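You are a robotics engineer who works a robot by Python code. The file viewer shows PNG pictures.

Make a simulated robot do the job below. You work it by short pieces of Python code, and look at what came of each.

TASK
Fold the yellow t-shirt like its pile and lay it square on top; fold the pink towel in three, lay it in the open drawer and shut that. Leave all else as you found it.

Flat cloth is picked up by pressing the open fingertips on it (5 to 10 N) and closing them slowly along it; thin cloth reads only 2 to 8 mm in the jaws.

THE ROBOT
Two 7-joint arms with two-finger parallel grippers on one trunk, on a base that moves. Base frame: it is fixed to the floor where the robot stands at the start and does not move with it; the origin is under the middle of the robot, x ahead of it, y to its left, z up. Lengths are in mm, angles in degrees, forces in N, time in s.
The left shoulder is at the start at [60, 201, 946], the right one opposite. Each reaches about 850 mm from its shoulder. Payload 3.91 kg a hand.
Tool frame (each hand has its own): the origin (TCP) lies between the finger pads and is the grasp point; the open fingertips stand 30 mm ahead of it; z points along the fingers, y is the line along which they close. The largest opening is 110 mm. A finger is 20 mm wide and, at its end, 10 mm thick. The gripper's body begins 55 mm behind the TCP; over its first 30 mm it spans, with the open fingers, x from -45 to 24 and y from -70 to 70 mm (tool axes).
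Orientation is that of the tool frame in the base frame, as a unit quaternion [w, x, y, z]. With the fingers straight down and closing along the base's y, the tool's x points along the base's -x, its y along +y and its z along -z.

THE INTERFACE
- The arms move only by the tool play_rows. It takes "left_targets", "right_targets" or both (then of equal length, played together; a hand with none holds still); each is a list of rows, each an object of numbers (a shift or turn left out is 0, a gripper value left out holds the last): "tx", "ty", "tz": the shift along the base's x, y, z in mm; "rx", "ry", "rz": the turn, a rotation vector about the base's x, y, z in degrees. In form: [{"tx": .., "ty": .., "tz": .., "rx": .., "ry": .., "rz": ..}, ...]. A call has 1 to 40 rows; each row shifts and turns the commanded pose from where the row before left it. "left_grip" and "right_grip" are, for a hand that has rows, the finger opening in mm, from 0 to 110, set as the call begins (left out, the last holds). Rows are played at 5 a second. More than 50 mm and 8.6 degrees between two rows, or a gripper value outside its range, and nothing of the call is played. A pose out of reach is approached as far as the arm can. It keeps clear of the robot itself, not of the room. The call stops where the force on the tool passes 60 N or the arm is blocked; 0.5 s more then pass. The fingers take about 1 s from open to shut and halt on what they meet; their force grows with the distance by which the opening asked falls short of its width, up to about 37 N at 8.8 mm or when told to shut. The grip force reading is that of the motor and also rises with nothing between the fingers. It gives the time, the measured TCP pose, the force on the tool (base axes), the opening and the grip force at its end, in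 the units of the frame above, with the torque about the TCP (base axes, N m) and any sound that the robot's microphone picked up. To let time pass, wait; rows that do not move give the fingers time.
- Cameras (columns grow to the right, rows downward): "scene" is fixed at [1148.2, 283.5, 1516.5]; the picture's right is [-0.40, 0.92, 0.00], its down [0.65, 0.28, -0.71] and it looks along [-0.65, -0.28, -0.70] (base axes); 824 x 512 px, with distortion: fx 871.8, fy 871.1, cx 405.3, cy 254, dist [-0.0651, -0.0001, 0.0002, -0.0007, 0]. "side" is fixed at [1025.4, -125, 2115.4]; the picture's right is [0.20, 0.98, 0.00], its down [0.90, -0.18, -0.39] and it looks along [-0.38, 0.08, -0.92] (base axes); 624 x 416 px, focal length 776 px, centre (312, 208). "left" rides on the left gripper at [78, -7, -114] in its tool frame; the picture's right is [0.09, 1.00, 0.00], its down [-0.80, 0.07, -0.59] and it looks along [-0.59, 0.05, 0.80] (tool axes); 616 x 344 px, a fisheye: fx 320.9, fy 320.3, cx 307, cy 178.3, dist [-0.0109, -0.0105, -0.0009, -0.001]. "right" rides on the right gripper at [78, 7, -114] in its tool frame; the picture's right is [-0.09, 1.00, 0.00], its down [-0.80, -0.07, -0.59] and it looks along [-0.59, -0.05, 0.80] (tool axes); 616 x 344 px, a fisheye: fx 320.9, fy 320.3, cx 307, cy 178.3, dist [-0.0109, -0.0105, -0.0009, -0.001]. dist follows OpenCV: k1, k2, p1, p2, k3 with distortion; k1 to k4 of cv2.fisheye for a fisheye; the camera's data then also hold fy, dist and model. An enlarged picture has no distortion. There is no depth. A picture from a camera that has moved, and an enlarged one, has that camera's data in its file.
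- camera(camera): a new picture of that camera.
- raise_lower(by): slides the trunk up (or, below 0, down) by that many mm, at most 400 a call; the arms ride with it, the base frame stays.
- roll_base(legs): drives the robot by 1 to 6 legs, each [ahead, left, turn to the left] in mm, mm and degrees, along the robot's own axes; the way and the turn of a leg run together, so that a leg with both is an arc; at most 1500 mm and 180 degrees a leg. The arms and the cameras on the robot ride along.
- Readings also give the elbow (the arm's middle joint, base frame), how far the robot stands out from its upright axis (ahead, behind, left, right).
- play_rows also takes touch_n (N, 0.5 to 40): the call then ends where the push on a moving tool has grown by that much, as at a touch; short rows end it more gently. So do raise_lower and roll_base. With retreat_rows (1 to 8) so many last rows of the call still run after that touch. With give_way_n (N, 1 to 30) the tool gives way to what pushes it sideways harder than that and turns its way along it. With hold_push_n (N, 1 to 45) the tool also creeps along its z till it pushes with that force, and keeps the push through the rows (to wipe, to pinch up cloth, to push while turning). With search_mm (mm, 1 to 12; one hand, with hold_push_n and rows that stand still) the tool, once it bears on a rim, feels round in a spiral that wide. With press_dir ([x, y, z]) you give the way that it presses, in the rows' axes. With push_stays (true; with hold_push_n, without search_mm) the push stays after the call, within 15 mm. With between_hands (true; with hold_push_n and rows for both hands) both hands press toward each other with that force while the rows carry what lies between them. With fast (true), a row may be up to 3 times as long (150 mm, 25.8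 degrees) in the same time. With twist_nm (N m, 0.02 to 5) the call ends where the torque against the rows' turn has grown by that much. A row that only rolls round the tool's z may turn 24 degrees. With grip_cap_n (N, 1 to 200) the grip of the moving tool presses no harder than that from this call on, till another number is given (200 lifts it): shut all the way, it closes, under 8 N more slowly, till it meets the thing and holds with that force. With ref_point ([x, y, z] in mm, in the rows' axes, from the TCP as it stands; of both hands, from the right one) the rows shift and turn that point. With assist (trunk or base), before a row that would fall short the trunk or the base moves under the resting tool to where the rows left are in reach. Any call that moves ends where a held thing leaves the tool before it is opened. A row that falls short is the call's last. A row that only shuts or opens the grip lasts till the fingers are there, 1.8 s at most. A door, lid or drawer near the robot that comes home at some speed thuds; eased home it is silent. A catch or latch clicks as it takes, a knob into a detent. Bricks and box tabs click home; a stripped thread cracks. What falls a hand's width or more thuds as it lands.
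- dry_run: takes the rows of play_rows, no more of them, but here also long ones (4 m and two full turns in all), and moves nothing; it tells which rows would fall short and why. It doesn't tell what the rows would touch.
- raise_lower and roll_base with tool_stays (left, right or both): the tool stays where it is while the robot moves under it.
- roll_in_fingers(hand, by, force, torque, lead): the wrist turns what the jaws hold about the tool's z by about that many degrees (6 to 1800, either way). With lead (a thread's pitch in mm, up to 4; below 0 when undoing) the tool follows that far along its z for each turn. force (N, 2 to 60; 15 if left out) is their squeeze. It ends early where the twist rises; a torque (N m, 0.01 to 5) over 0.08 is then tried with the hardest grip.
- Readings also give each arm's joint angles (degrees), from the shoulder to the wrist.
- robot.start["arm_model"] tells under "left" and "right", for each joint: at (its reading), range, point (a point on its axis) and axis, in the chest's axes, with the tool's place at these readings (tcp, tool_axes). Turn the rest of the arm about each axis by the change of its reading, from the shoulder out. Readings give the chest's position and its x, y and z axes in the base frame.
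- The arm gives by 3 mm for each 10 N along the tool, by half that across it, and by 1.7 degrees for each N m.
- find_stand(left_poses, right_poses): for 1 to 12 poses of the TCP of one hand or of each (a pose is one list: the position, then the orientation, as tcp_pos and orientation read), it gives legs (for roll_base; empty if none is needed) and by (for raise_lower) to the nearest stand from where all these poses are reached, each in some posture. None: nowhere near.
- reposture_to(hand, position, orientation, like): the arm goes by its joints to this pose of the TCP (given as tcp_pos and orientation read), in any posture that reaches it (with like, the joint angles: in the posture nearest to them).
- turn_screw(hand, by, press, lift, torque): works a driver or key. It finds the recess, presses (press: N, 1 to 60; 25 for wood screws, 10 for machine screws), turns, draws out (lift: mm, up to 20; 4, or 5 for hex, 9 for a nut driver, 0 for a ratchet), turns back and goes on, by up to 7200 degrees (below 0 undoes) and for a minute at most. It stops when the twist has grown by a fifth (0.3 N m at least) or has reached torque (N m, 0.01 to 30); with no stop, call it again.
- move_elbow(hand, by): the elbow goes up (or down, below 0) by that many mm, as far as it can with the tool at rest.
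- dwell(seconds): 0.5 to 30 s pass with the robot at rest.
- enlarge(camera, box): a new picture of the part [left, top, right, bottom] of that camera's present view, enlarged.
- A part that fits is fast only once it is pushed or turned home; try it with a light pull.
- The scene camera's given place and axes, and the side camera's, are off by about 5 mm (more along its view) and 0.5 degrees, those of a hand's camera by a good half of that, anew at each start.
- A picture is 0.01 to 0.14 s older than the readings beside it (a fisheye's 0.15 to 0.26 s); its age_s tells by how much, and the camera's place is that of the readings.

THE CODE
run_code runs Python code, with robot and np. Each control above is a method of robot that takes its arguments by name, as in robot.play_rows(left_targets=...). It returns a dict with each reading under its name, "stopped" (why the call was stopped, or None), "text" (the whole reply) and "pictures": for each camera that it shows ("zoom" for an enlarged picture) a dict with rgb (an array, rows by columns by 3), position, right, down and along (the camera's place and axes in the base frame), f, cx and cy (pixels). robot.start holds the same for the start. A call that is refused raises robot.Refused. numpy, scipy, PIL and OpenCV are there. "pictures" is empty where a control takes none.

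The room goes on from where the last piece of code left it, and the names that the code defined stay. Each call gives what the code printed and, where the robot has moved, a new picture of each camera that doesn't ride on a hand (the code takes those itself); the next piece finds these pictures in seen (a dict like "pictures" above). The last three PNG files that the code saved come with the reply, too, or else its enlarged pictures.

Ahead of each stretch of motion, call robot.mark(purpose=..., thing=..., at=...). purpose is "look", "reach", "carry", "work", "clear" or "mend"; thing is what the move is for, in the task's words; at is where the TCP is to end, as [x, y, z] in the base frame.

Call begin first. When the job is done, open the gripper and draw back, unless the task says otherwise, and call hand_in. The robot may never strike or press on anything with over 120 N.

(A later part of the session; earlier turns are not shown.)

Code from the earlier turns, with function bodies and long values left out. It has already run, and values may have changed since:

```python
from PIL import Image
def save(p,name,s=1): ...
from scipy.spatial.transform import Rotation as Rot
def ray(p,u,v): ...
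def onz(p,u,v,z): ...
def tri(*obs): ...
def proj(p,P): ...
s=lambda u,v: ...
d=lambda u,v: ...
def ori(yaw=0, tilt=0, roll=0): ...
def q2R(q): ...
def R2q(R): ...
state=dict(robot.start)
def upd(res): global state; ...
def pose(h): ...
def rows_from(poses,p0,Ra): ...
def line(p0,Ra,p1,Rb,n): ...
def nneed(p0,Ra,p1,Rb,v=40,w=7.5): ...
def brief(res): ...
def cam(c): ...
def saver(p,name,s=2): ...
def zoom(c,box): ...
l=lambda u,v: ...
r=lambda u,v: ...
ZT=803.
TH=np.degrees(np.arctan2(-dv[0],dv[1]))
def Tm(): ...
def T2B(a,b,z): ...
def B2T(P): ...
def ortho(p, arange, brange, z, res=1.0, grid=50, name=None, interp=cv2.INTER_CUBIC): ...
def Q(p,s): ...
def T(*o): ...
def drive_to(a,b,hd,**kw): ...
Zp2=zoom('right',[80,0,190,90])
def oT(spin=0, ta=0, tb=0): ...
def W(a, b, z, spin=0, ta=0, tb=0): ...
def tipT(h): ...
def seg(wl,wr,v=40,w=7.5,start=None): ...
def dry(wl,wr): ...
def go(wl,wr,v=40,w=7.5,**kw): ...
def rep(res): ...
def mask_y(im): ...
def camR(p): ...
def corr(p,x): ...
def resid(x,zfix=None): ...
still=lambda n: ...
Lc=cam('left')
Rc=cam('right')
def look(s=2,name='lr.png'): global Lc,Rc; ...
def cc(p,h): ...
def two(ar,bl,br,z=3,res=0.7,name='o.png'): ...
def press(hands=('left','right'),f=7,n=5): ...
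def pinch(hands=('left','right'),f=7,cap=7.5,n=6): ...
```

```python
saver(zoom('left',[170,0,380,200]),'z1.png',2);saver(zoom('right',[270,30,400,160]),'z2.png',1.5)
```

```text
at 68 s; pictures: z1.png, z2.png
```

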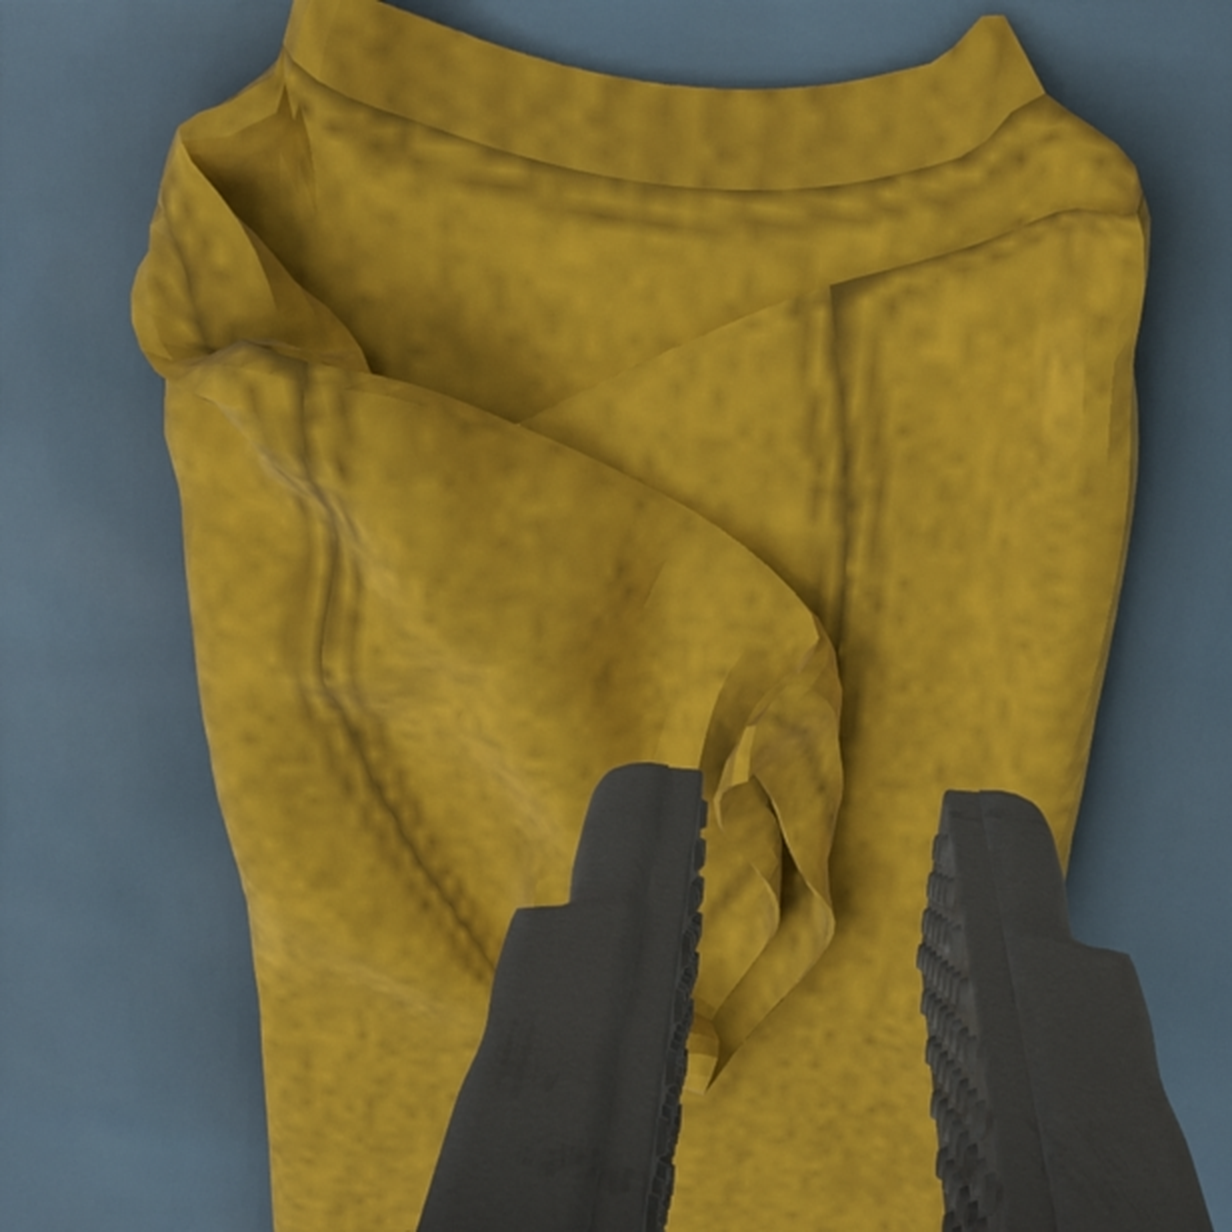

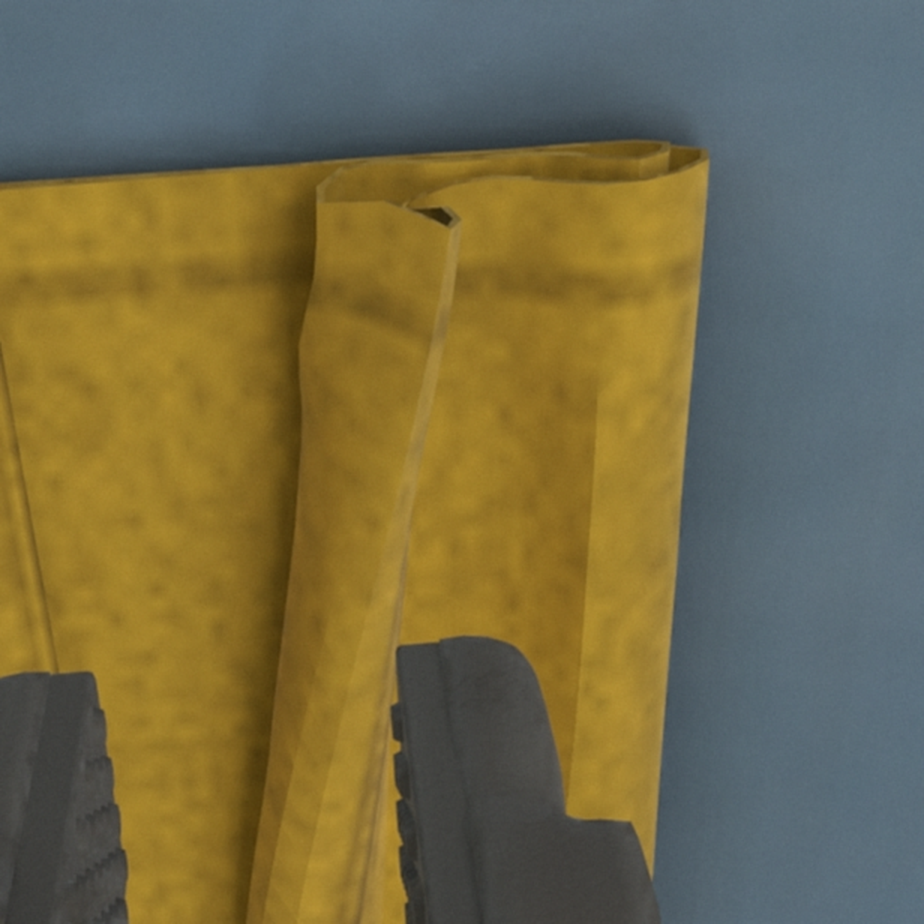

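```python
robot.mark(purpose='work',thing='yellow t-shirt',at=[float(v) for v in W(1178,528,9,-90)[0]])
res=go([W(1075,535,60,-90),W(1070,528,16,-90)],[W(1008,196,60,90),W(1003,198,9,90)],v=35)
res=go([W(1100,528,11,-90),W(1140,528,9,-90),W(1182,528,8,-90),W(1186,535,40,-90),W(1130,585,130,-90)],
       [W(1030,200,7,90),W(1062,204,6,90),W(1095,210,6,90),W(1100,212,38,90),W(1065,200,130,90)],v=18)
look()
two((900,1260),(350,700),(110,420),5,0.45)
```

```text
stopped: None t 69.4
  left tip [1069.   528.3   16.9] F [-0.  -0.1  0.3] open 22.4 g 0.1 J [ -4  60   1  84 -32  42 -61]
  right tip [1002.9  198.4    8.5] F [ 0.4 -0.1 -0.1] open 22.1 g 0.1 J [  6  53   5 100 -46  34 -53]
stopped: None t 73.3
  left tip [1130.3  584.9  130.5] F [ 0.6  0.2 -0.1] open 22.4 g 0.1 J [  0  53   5  68 -28  62 -73]
  right tip [1065.4  200.1  130.2] F [ 0.1 -0.   0. ] open 22.1 g 0.1 J [  6  45  14  86 -36  57 -64]
at 73 s; pictures: scene, side, lr.png, o.png
```

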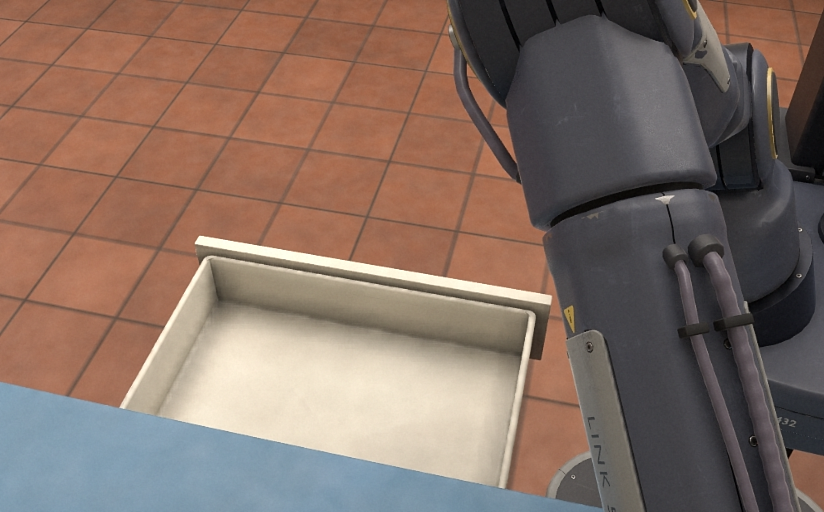

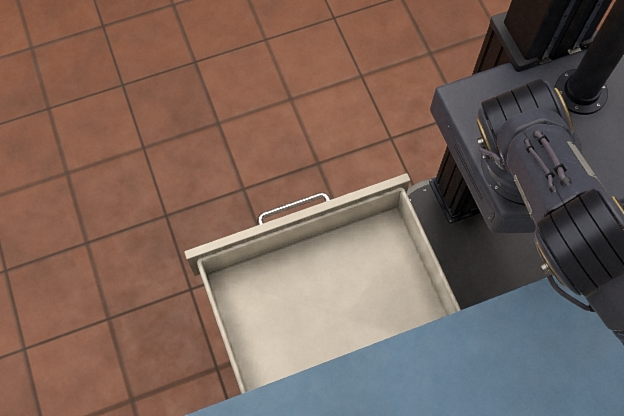

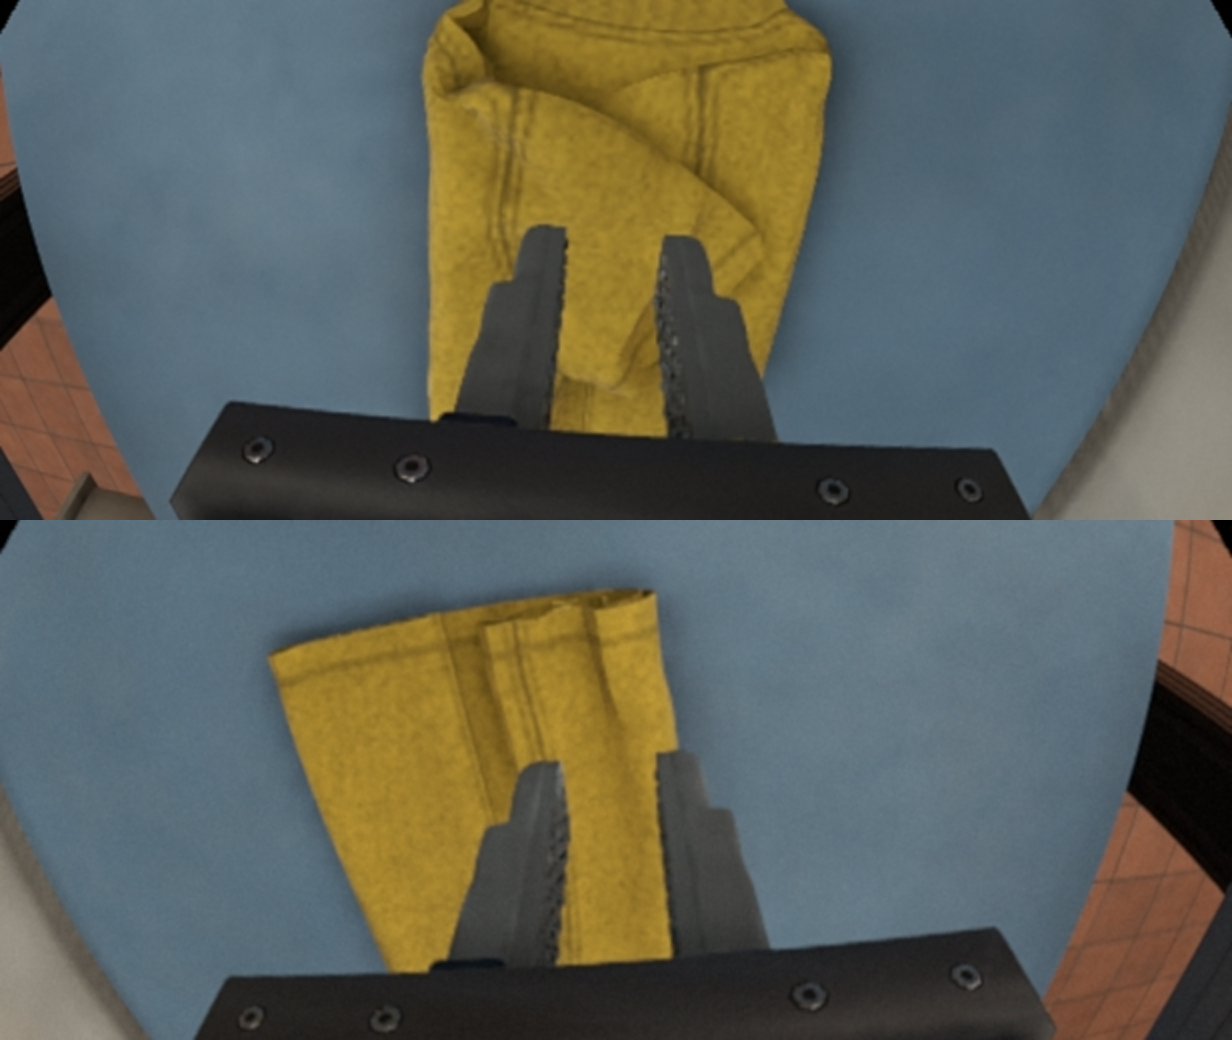

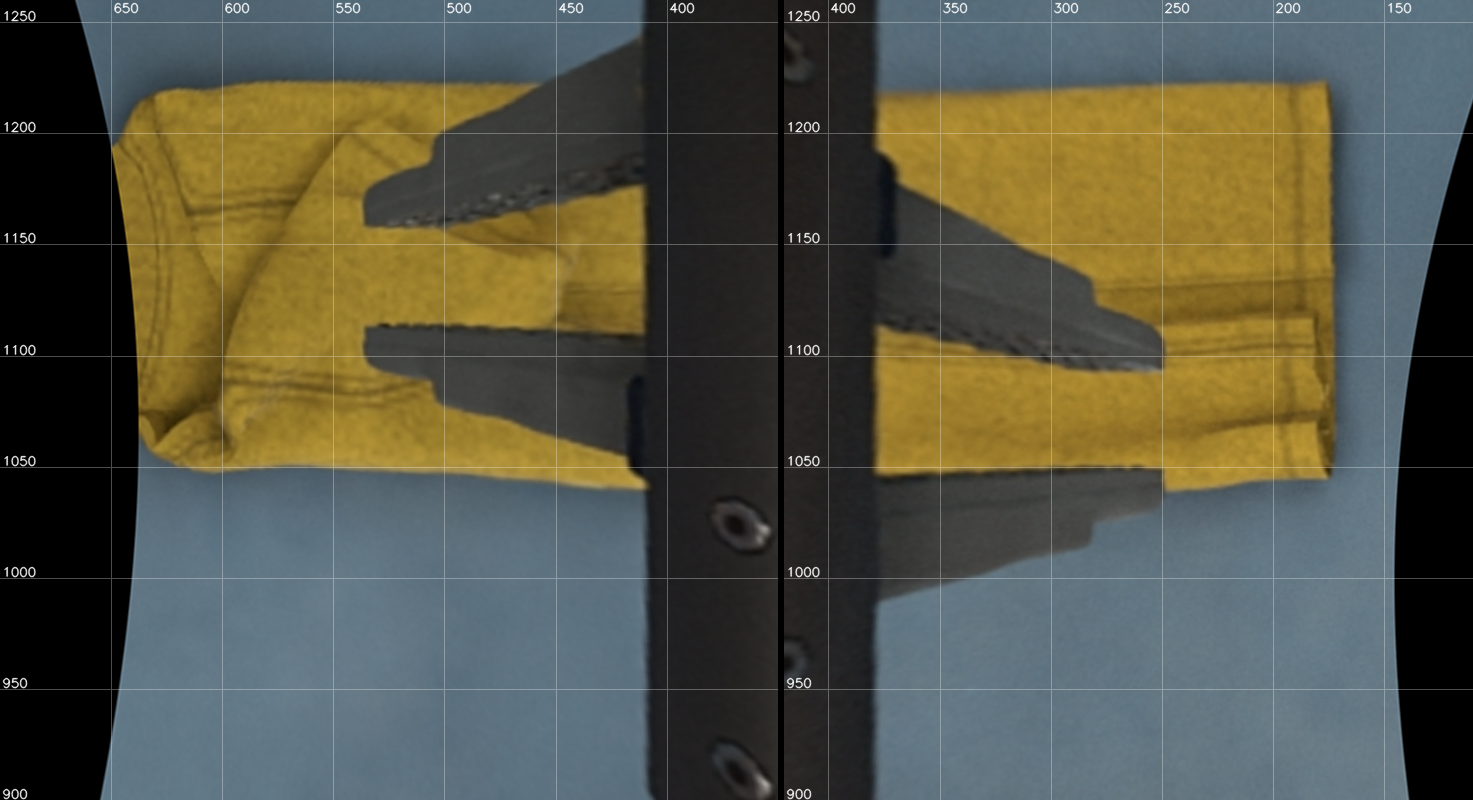

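```python
saver(zoom('right',[215,20,355,130]),'z2.png',1.6);saver(zoom('left',[195,0,315,120]),'z1.png',1.6)
_=ortho(cc(Zp2,'right'),(1080,1420),(-380,20),836,0.45,50,'o3.png')
```

```text
at 73 s; pictures: z2.png, z1.png, o3.png
```

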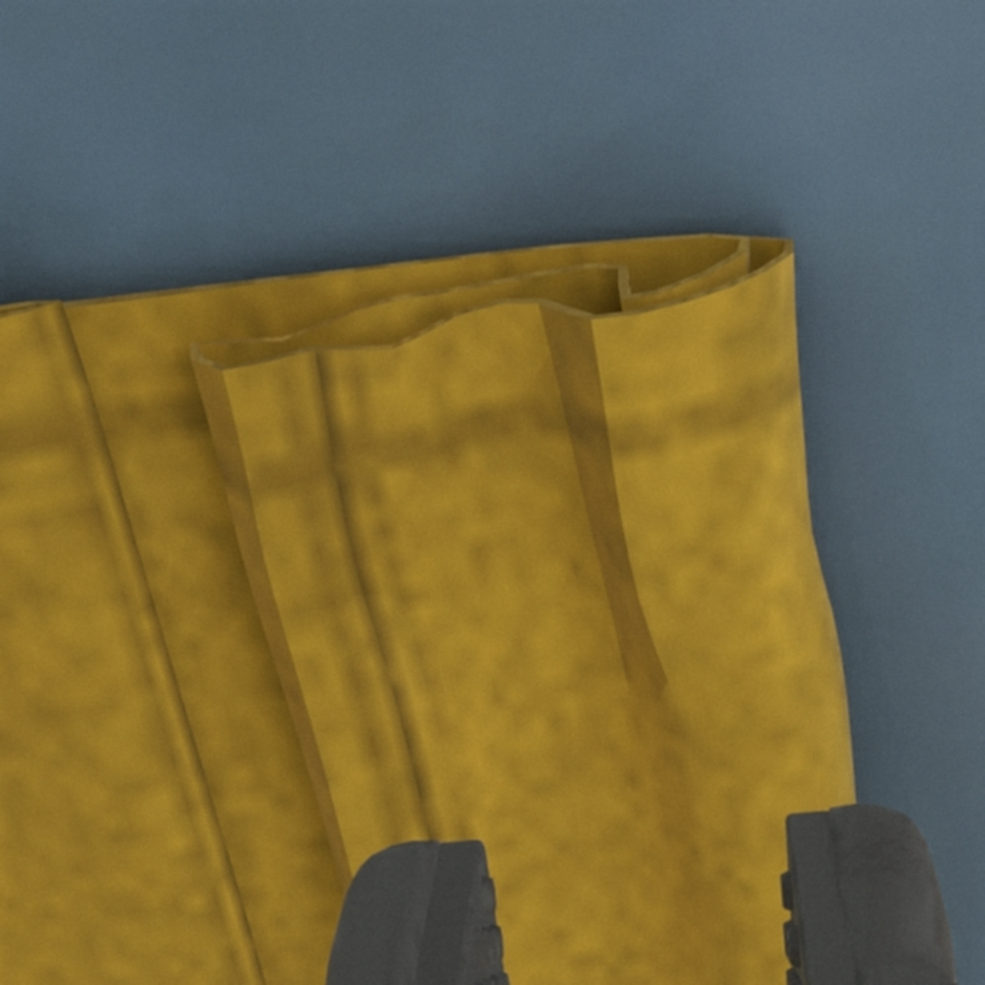

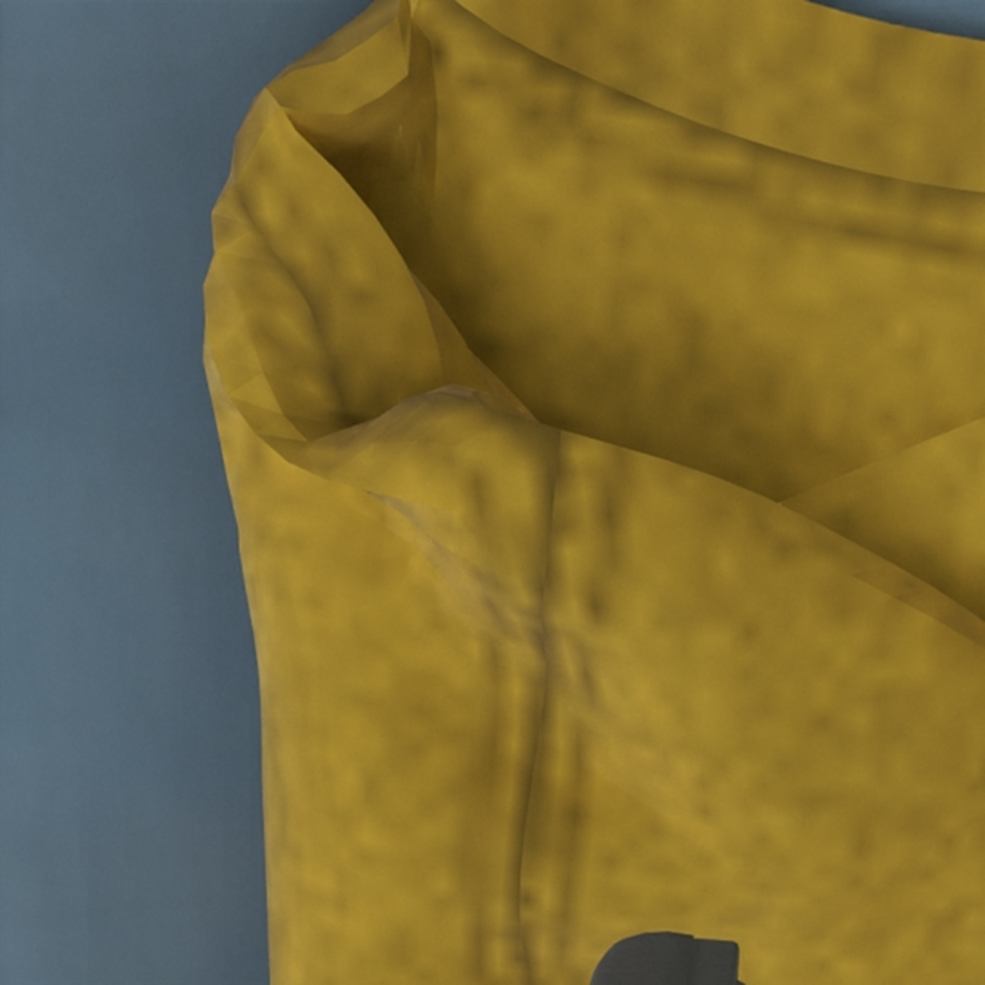

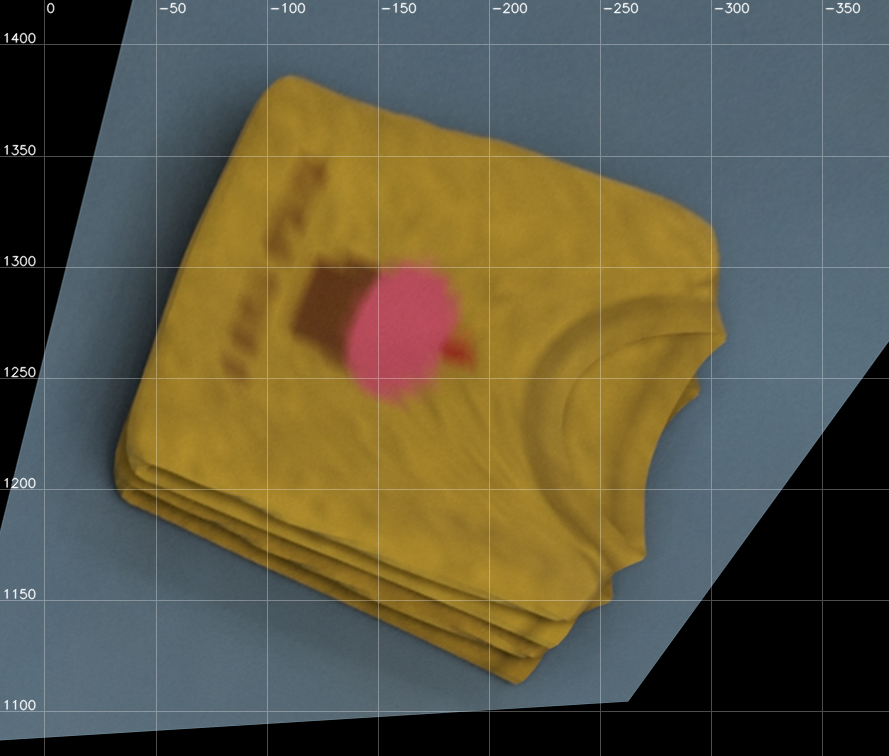

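```python
def emu(P,stand,dz=0):
    x,y,h=state['robot x, y, heading']; S=T2B(stand[0],stand[1],0); Rs=Rot.from_euler('z',TH+stand[2],degrees=True); Rc_=Rot.from_euler('z',h,degrees=True)
    M=Rc_*Rs.inv(); return (M.apply(P[0]-S)+[x,y,-dz],M*P[1])
def dry_at(stand,wl,wr,v=150,w=45,dz=0):
    k=seg([emu(p,stand,dz) for p in wl] if wl else None,[emu(p,stand,dz) for p in wr] if wr else None,v=v,w=w)
    try: t=robot.dry_run(**k)['text']
    except Exception as e: t='ERR '+str(e)
    return len(next(iter(k.values()))),t
path=[(200,120,0),(200,0,0),(250,110,-10),(400,170,-25),(550,120,-40),(615,20,-45)]
for stand in [(690,400,0),(690,450,-20),(690,520,-30),(680,600,-45),(690,300,-20),(690,350,-40)]:
    wl=[W(1205,b,z,-180+1e-3,0,t) for b,z,t in path]; wr=[W(1063,b,z,0,0,t) for b,z,t in path]
    print(stand,'left far',dry_at(stand,wl,wr,v=400,w=60))
for stand in [(690,400,0),(690,330,20),(690,270,35)]:
    wr=[W(1205,b,z,180-1e-3,0,t) for b,z,t in path]; wl=[W(1063,b,z,0,0,t) for b,z,t in path]
    print(stand,'right far',dry_at(stand,wl,wr,v=400,w=60))
```

```text
(690, 400, 0) left far (7, 'left hand would fall short: row 7 (row 7: the arm would meet the other arm; short by 66.0 mm and 3.0 degrees; another posture of the arm reaches the last pose; with assist the robot looks for a place from which the rows are in reach)\nright hand would fall short: row 7 (row 7: joint 6 at its end (1 is at the shoulder); short by 36.0 mm and 2.0 degrees; no clear posture reaches the last pose from here; it does with the base 71.0 mm ahead and 71.0 to the left; it does with the tool turned by [30.0, 5.0, 0.0] degrees about the base axes; with assist the robot looks for a place from which the rows are in reach)')
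(690, 450, -20) left far (7, 'right hand would fall short: row 7 (row 7: the arm would meet the other arm; short by 53.0 mm and 3.0 degrees; no clear posture reaches the last pose from here; it does with the base 71.0 mm ahead and 71.0 to the left; it does with the tool turned by [26.0, 15.0, 0.0] degrees about the base axes; with assist the robot looks for a place from which the rows are in reach)')
(690, 520, -30) left far (7, 'left hand would fall short: row 7 (row 7: the arm would meet the other arm; short by 62.0 mm and 3.0 degrees; another posture of the arm reaches the last pose; with assist the robot looks for a place from which the rows are in reach)')
(680, 600, -45) left far (6, 'right hand would fall short: row 6 (row 6: the arm would meet the other arm; short by 10.0 mm and 0.0 degrees; another posture of the arm reaches the last pose; with assist the robot looks for a place from which the rows are in reach)')
(690, 300, -20) left far (7, 'left hand would fall short: row 6, 7 (row 6: the arm would meet the other arm; short by 79.0 mm and 7.0 degrees; another posture of the arm reaches the last pose; with assist the robot looks for a place from which the rows are in reach)\nright hand would fall short: row 6, 7 (row 6: joint 6 at its end (1 is at the shoulder); short by 75.0 mm and 7.0 degrees; no clear posture reaches the last pose from here; it does with the base 0.0 mm ahead and 450.0 to the left and the trunk moved by -150.0; with assist the robot looks for a place from which the rows are in reach)')
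(690, 350, -40) left far (6, 'left hand would fall short: row 5, 6 (row 5: the arm would meet the other arm; short by 74.0 mm and 7.0 degrees; another posture of the arm reaches the last pose; with assist the robot looks for a place from which the rows are in reach)\nright hand would fall short: row 5, 6 (row 5: the arm would meet the other arm; short by 104.0 mm and 10.0 degrees; no clear posture reaches the last pose from here; it does with the base -212.0 mm ahead and 212.0 to the left; with assist the robot looks for a place from which the rows are in reach)')
(690, 400, 0) right far (7, 'right hand would fall short: row 6, 7 (row 6: joint 4, 6 at its end (1 is at the shoulder); short by 30.0 mm and 3.0 degrees; no clear posture reaches the last pose from here; it does with the base 141.0 mm ahead and 141.0 to the left; with assist the robot looks for a place from which the rows are in reach)')
(690, 330, 20) right far (7, 'right hand would fall short: row 6, 7 (row 6: joint 6 at its end (1 is at the shoulder); short by 16.0 mm and 1.0 degrees; no clear posture reaches the last pose from here; it does with the base 200.0 mm ahead and 0.0 to the left; with assist the robot looks for a place from which the rows are in reach)')
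(690, 270, 35) right far (7, "left hand would fall short: row 3 (row 3: the arm would meet the robot's body; short by 20.0 mm and 0.0 degrees; another posture of the arm reaches the last pose; with assist the robot looks for a place from which the rows are in reach)\nright hand would fall short: row 6, 7 (row 6: joint 6 at its end (1 is at the shoulder); short by 13.0 mm and 1.0 degrees; no clear posture reaches the last pose from here; it does with the base 200.0 mm ahead and 0.0 to the left; with assist the robot looks for a place from which the rows are in reach)")
at 73 s; pictures: scene, side
```

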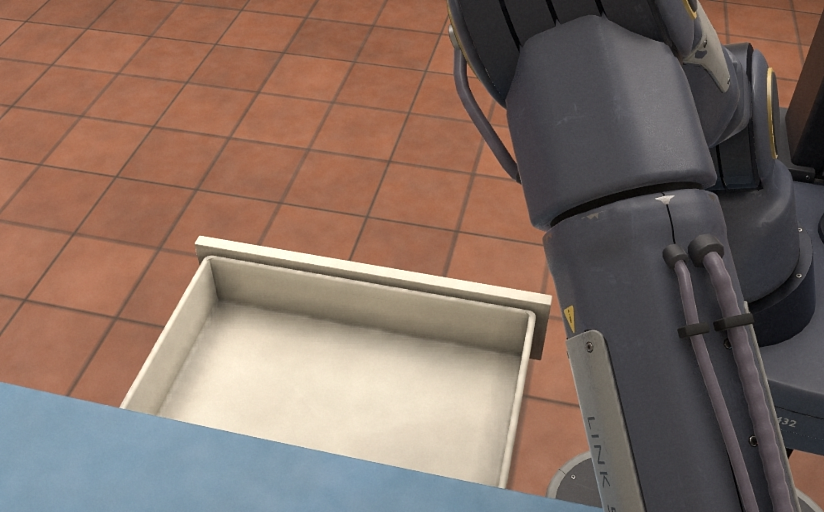

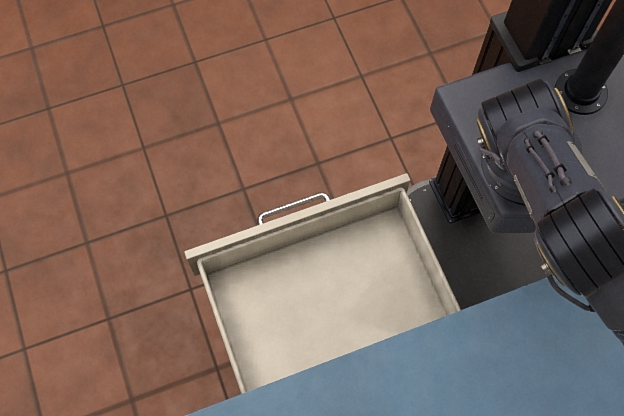

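```python
def short(t): return t if len(t)<40 else ' | '.join(x.split(';')[0]+';'+x.split(';')[1] for x in t.split('\n') if ';' in x)
for tilt in (-35,-45):
  path=[(198,120,0),(198,0,0),(250,110,-10),(400,170,-20),(550,120,tilt+8),(615,20,tilt),(650,60,tilt)]
  for stand in [(690,620,-45),(690,660,-45),(700,640,-55),(690,600,-35),(690,560,-25),(700,640,-35)]:
    wl=[W(1205,b,z,-180+1e-3,0,t) for b,z,t in path]; wr=[W(1063,b,z,0,0,t) for b,z,t in path]
    n,t=dry_at(stand,wl,wr,v=400,w=60); print(tilt,stand,n,short(t))
# column from the earlier hand pictures
```

```text
-35 (690, 620, -45) 7 left hand would fall short: row 6 (row 6: the arm would meet the other arm; short by 22.0 mm and 1.0 degrees
-35 (690, 660, -45) 7 left hand would fall short: row 2 (row 2: joint 4 at its end (1 is at the shoulder); short by 20.0 mm and 0.0 degrees | right hand would fall short: row 6, 7 (row 6: the arm would meet the robot's body; short by 41.0 mm and 3.0 degrees
-35 (700, 640, -55) 7 left hand would fall short: row 7 (row 7: the arm would meet the other arm; short by 19.0 mm and 0.0 degrees | right hand would fall short: row 7 (row 7: the arm would meet the other arm; short by 19.0 mm and 0.0 degrees
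-35 (690, 600, -35) 7 right hand would fall short: row 6 (row 6: the arm would meet the robot's body; short by 32.0 mm and 2.0 degrees
-35 (690, 560, -25) 8 every row is in reach
-35 (700, 640, -35) 7 left hand would fall short: row 1, 2 (row 1: joint 4 at its end (1 is at the shoulder); short by 21.0 mm and 4.0 degrees | right hand would fall short: row 6, 7 (row 6: the arm would meet the robot's body; short by 29.0 mm and 2.0 degrees
-45 (690, 620, -45) 7 left hand would fall short: row 7 (row 7: the arm would meet the other arm; short by 10.0 mm and 0.0 degrees | right hand would fall short: row 7 (row 7: the arm would meet the other arm; short by 10.0 mm and 0.0 degrees
-45 (690, 660, -45) 7 left hand would fall short: row 2 (row 2: joint 4 at its end (1 is at the shoulder); short by 20.0 mm and 0.0 degrees | right hand would fall short: row 6, 7 (row 6: the arm would meet the robot's body; short by 60.0 mm and 4.0 degrees
-45 (700, 640, -55) 7 left hand would fall short: row 6 (row 6: the arm would meet the other arm; short by 11.0 mm and 1.0 degrees | right hand would fall short: row 6 (row 6: the arm would meet the other arm; short by 12.0 mm and 1.0 degrees
-45 (690, 600, -35) 7 left hand would fall short: row 6 (row 6: the arm would meet the other arm; short by 22.0 mm and 1.0 degrees
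-45 (690, 560, -25) 8 left hand would fall short: row 8 (row 8: the arm would meet the other arm; short by 10.0 mm and 0.0 degrees
-45 (700, 640, -35) 7 left hand would fall short: row 1, 2 (row 1: joint 4 at its end (1 is at the shoulder); short by 21.0 mm and 4.0 degrees | right hand would fall short: row 6, 7 (row 6: the arm would meet the robot's body; short by 51.0 mm and 4.0 degrees
at 73 s; pictures: scene, side
```

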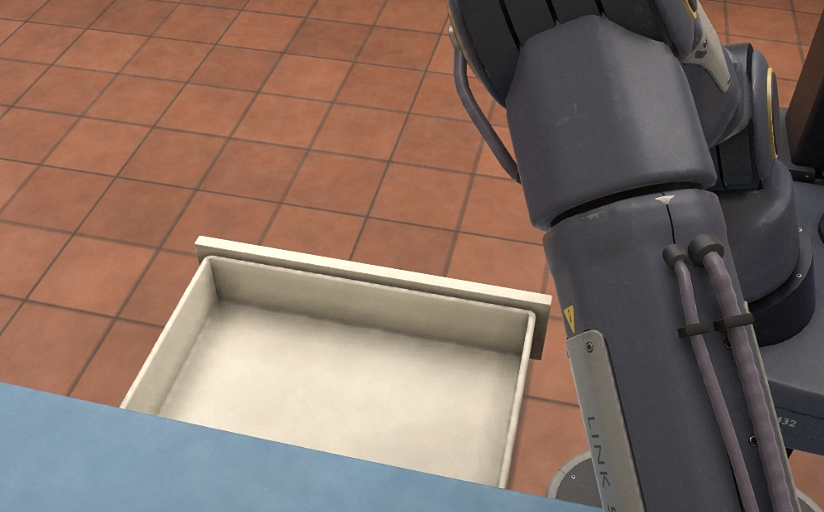

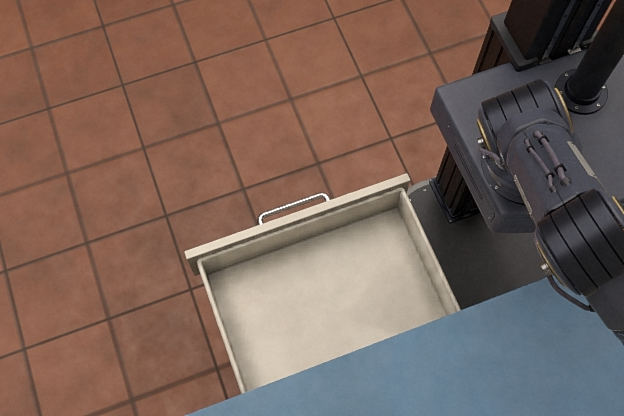

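```python
path=[(198,120,0,0),(198,0,0,0),(250,110,-10,.3),(400,170,-22,.7),(550,120,-36,1),(615,20,-45,1),(650,60,-40,1)]
for fa,na in ((-12,0),(-18,5)):
  for stand in [(690,560,-25),(690,560,-35),(690,590,-40),(690,540,-30),(680,600,-48)]:
    wl=[W(1205,b,z,-180+1e-3,fa*k,t) for b,z,t,k in path]; wr=[W(1063,b,z,0,na*k,t) for b,z,t,k in path]
    n,t=dry_at(stand,wl,wr,v=150,w=25); print(fa,na,stand,n,short(t))
Sx=seen['scene'];Dx=seen['side']
saver(zoom('side',[400,120,560,280]),'z.png',1.5)
```

```text
-12 0 (690, 560, -25) 11 every row is in reach
-12 0 (690, 560, -35) 11 left hand would fall short: row 10 (row 10: the arm would meet the other arm; short by 53.0 mm and 4.0 degrees
-12 0 (690, 590, -40) 11 left hand would fall short: row 10 (row 10: the arm would meet the other arm; short by 63.0 mm and 5.0 degrees
-12 0 (690, 540, -30) 11 left hand would fall short: row 10 (row 10: the arm would meet the other arm; short by 32.0 mm and 2.0 degrees
-12 0 (680, 600, -48) 10 left hand would fall short: row 9 (row 9: the arm would meet the other arm; short by 12.0 mm and 1.0 degrees | right hand would fall short: row 9 (row 9: the arm would meet the other arm; short by 12.0 mm and 1.0 degrees
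-18 5 (690, 560, -25) 11 every row is in reach
-18 5 (690, 560, -35) 11 left hand would fall short: row 10 (row 10: the arm would meet the other arm; short by 73.0 mm and 5.0 degrees
-18 5 (690, 590, -40) 11 left hand would fall short: row 10 (row 10: the arm would meet the other arm; short by 73.0 mm and 5.0 degrees
-18 5 (690, 540, -30) 11 every row is in reach
-18 5 (680, 600, -48) 10 right hand would fall short: row 9, 10 (row 9: the arm would meet the other arm; short by 11.0 mm and 1.0 degrees
at 73 s; pictures: scene, side, z.png
```

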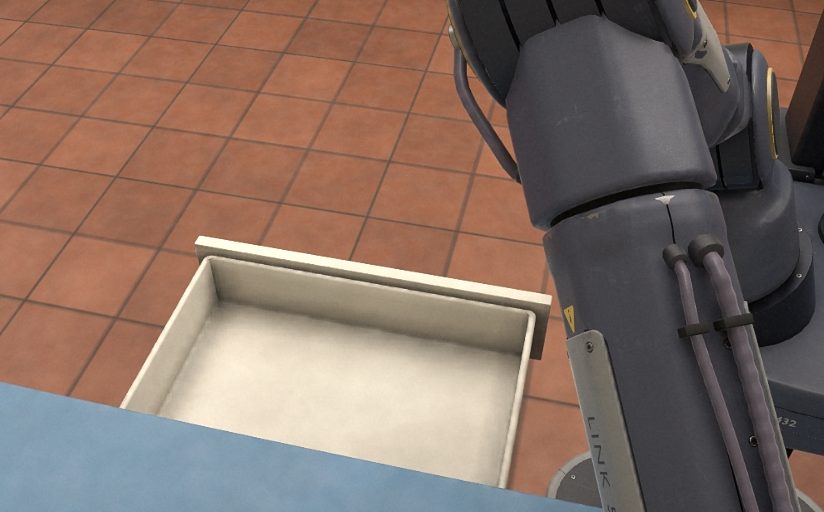

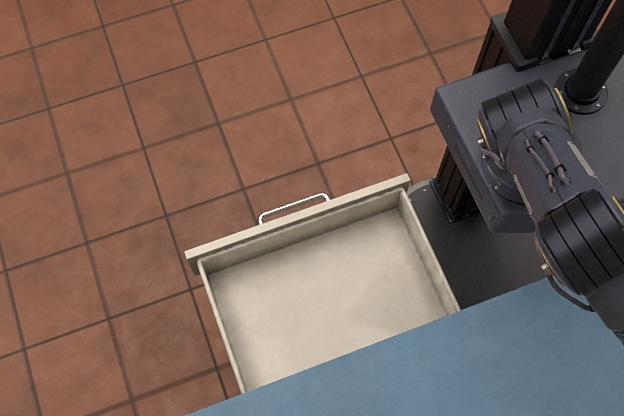

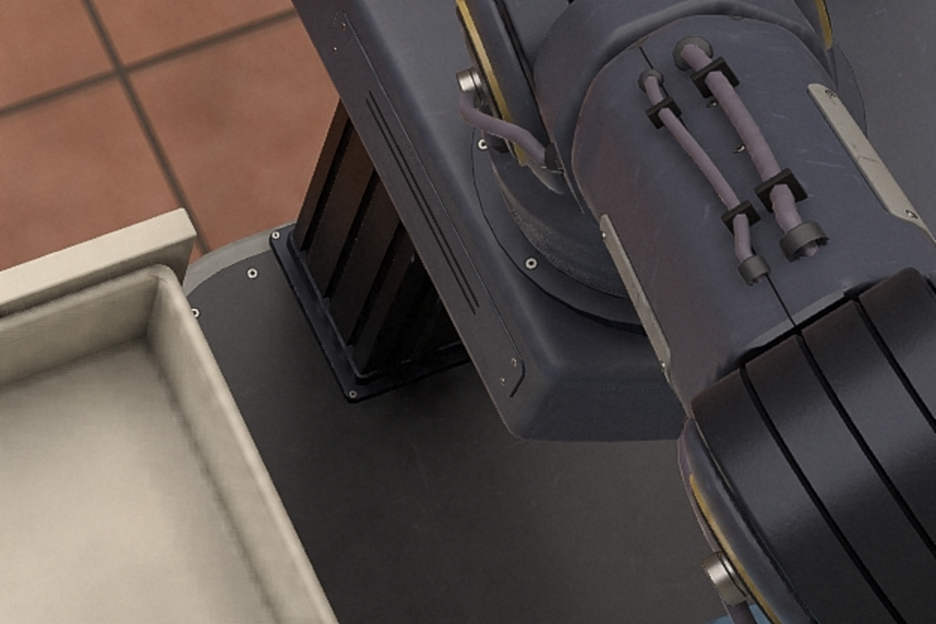

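```python
robot.mark(purpose='reach',thing='yellow t-shirt',at=[float(v) for v in W(1205,200,0,-180)[0]])
res=drive_to(690,560,-25);rep(res)
wl=[W(1207,200,110,-180+1e-3)];wr=[W(1061,200,110,0)]
dry(wl,wr)
res=go(wl,wr,left_grip=40,right_grip=40)
look()
a,_=ortho(cc(Lc,'left'),(1000,1260),(120,700),ZT+5,0.45,50);b,_=ortho(cc(Rc,'right'),(1000,1260),(120,700),ZT+5,0.45,50)
Image.fromarray(np.vstack([a,b])).save('o.png')
```

```text
leg [120.4 202.5 -24.9] now [694.  563.9] -24.4 None
stopped: None t 75.4
  left tip [1320.5  491.4  129.9] F [ 0.3 -0.1  0.1] open 22.4 g 0.1 J [  0  53   5  68 -28  62 -73]
  right tip [1101.3  168.6  129.8] F [ 0.2 -0.   0.1] open 22.1 g 0.0 J [  5  45  13  87 -36  56 -63]
every row is in reach
stopped: None t 78.4
  left tip [1207.7  200.2  111.4] F [ 0.4 -0.4  0.1] open 40.3 g 0.1 J [ -26   88   18   22  -35   83 -119]
  right tip [1060.4  200.4  109.8] F [ 0.2 -0.   0.1] open 39.9 g 0.1 J [ -7  41  -3  99 -26  44  -1]
at 78 s; pictures: scene, side, lr.png, o.png
```

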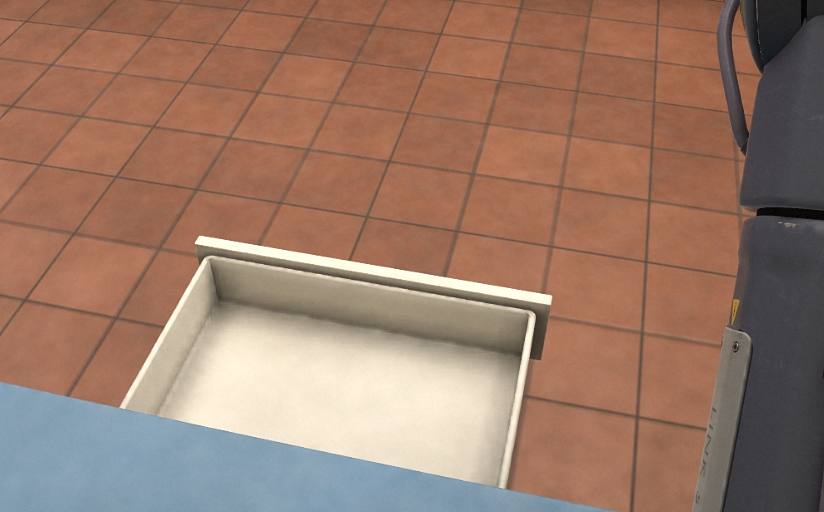

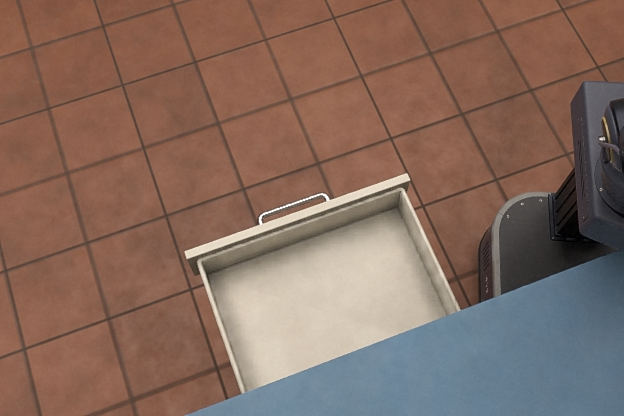

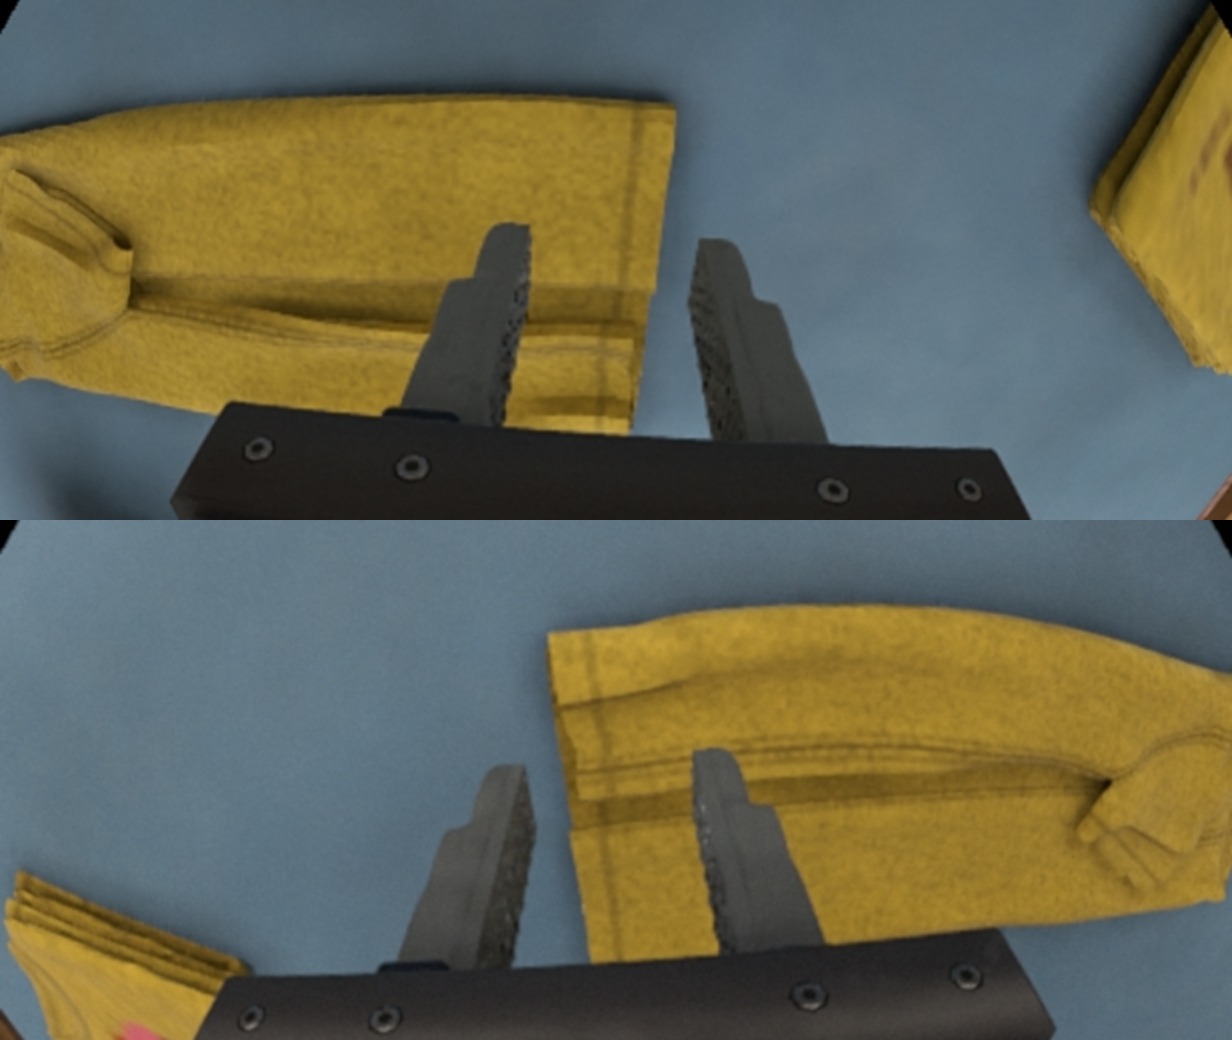

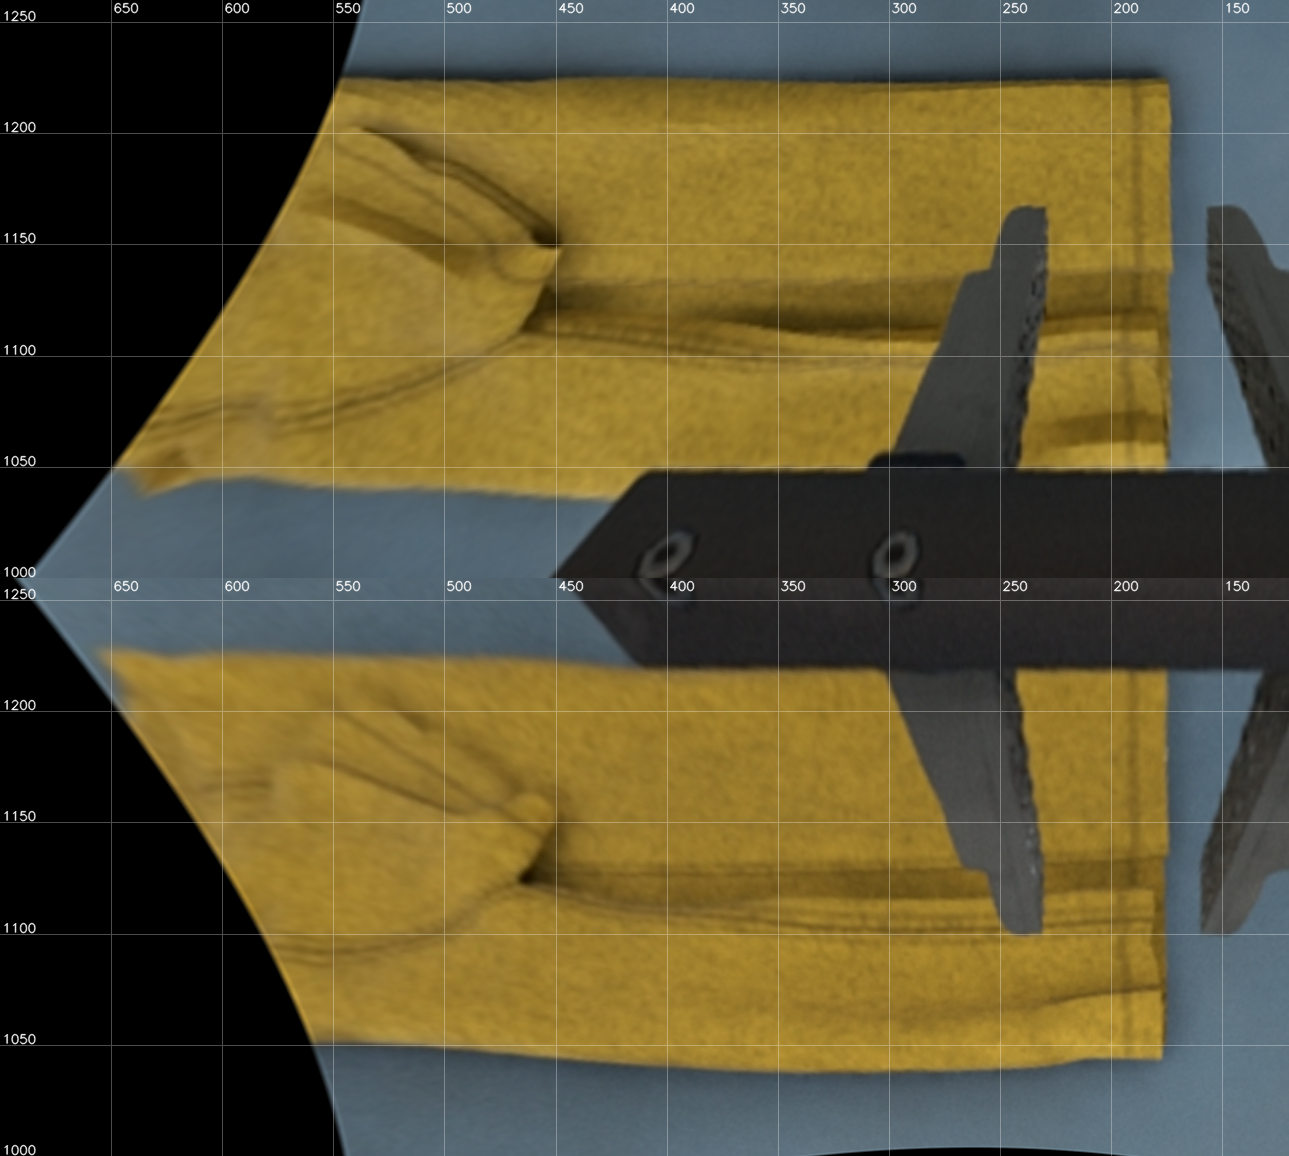

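```python
FS=-180+1e-3
wl=[W(1203,204,10,FS)];wr=[W(1062,205,14,0)]
dry(wl+[W(1203,204,-4,FS)],wr+[W(1062,205,-4,0)])
res=go(wl,wr,v=30)
press(n=7)
look(name='lr0.png')
```

```text
every row is in reach
stopped: None t 79.7
  left tip [1202.4  204.3    8.5] F [ 0.2 -0.3  0.2] open 40.3 g 0.1 J [ -23   96   16   23  -36   73 -118]
  right tip [1062.2  205.4   13.4] F [0.2 0.1 0.1] open 39.9 g 0.0 J [ -5  54  -6  98 -29  32   2]
stopped: None t 81.3
  left tip [1202.7  204.4    1.5] F [ 0.4 -0.5  6.6] open 40.3 g 0.0 J [ -23   97   16   22  -36   73 -119]
  right tip [1062.   205.1    2. ] F [-0.2  1.   5. ] open 39.9 g 0.2 J [ -5  56  -7  97 -30  30   3]
at 81 s; pictures: scene, side, lr0.png
```

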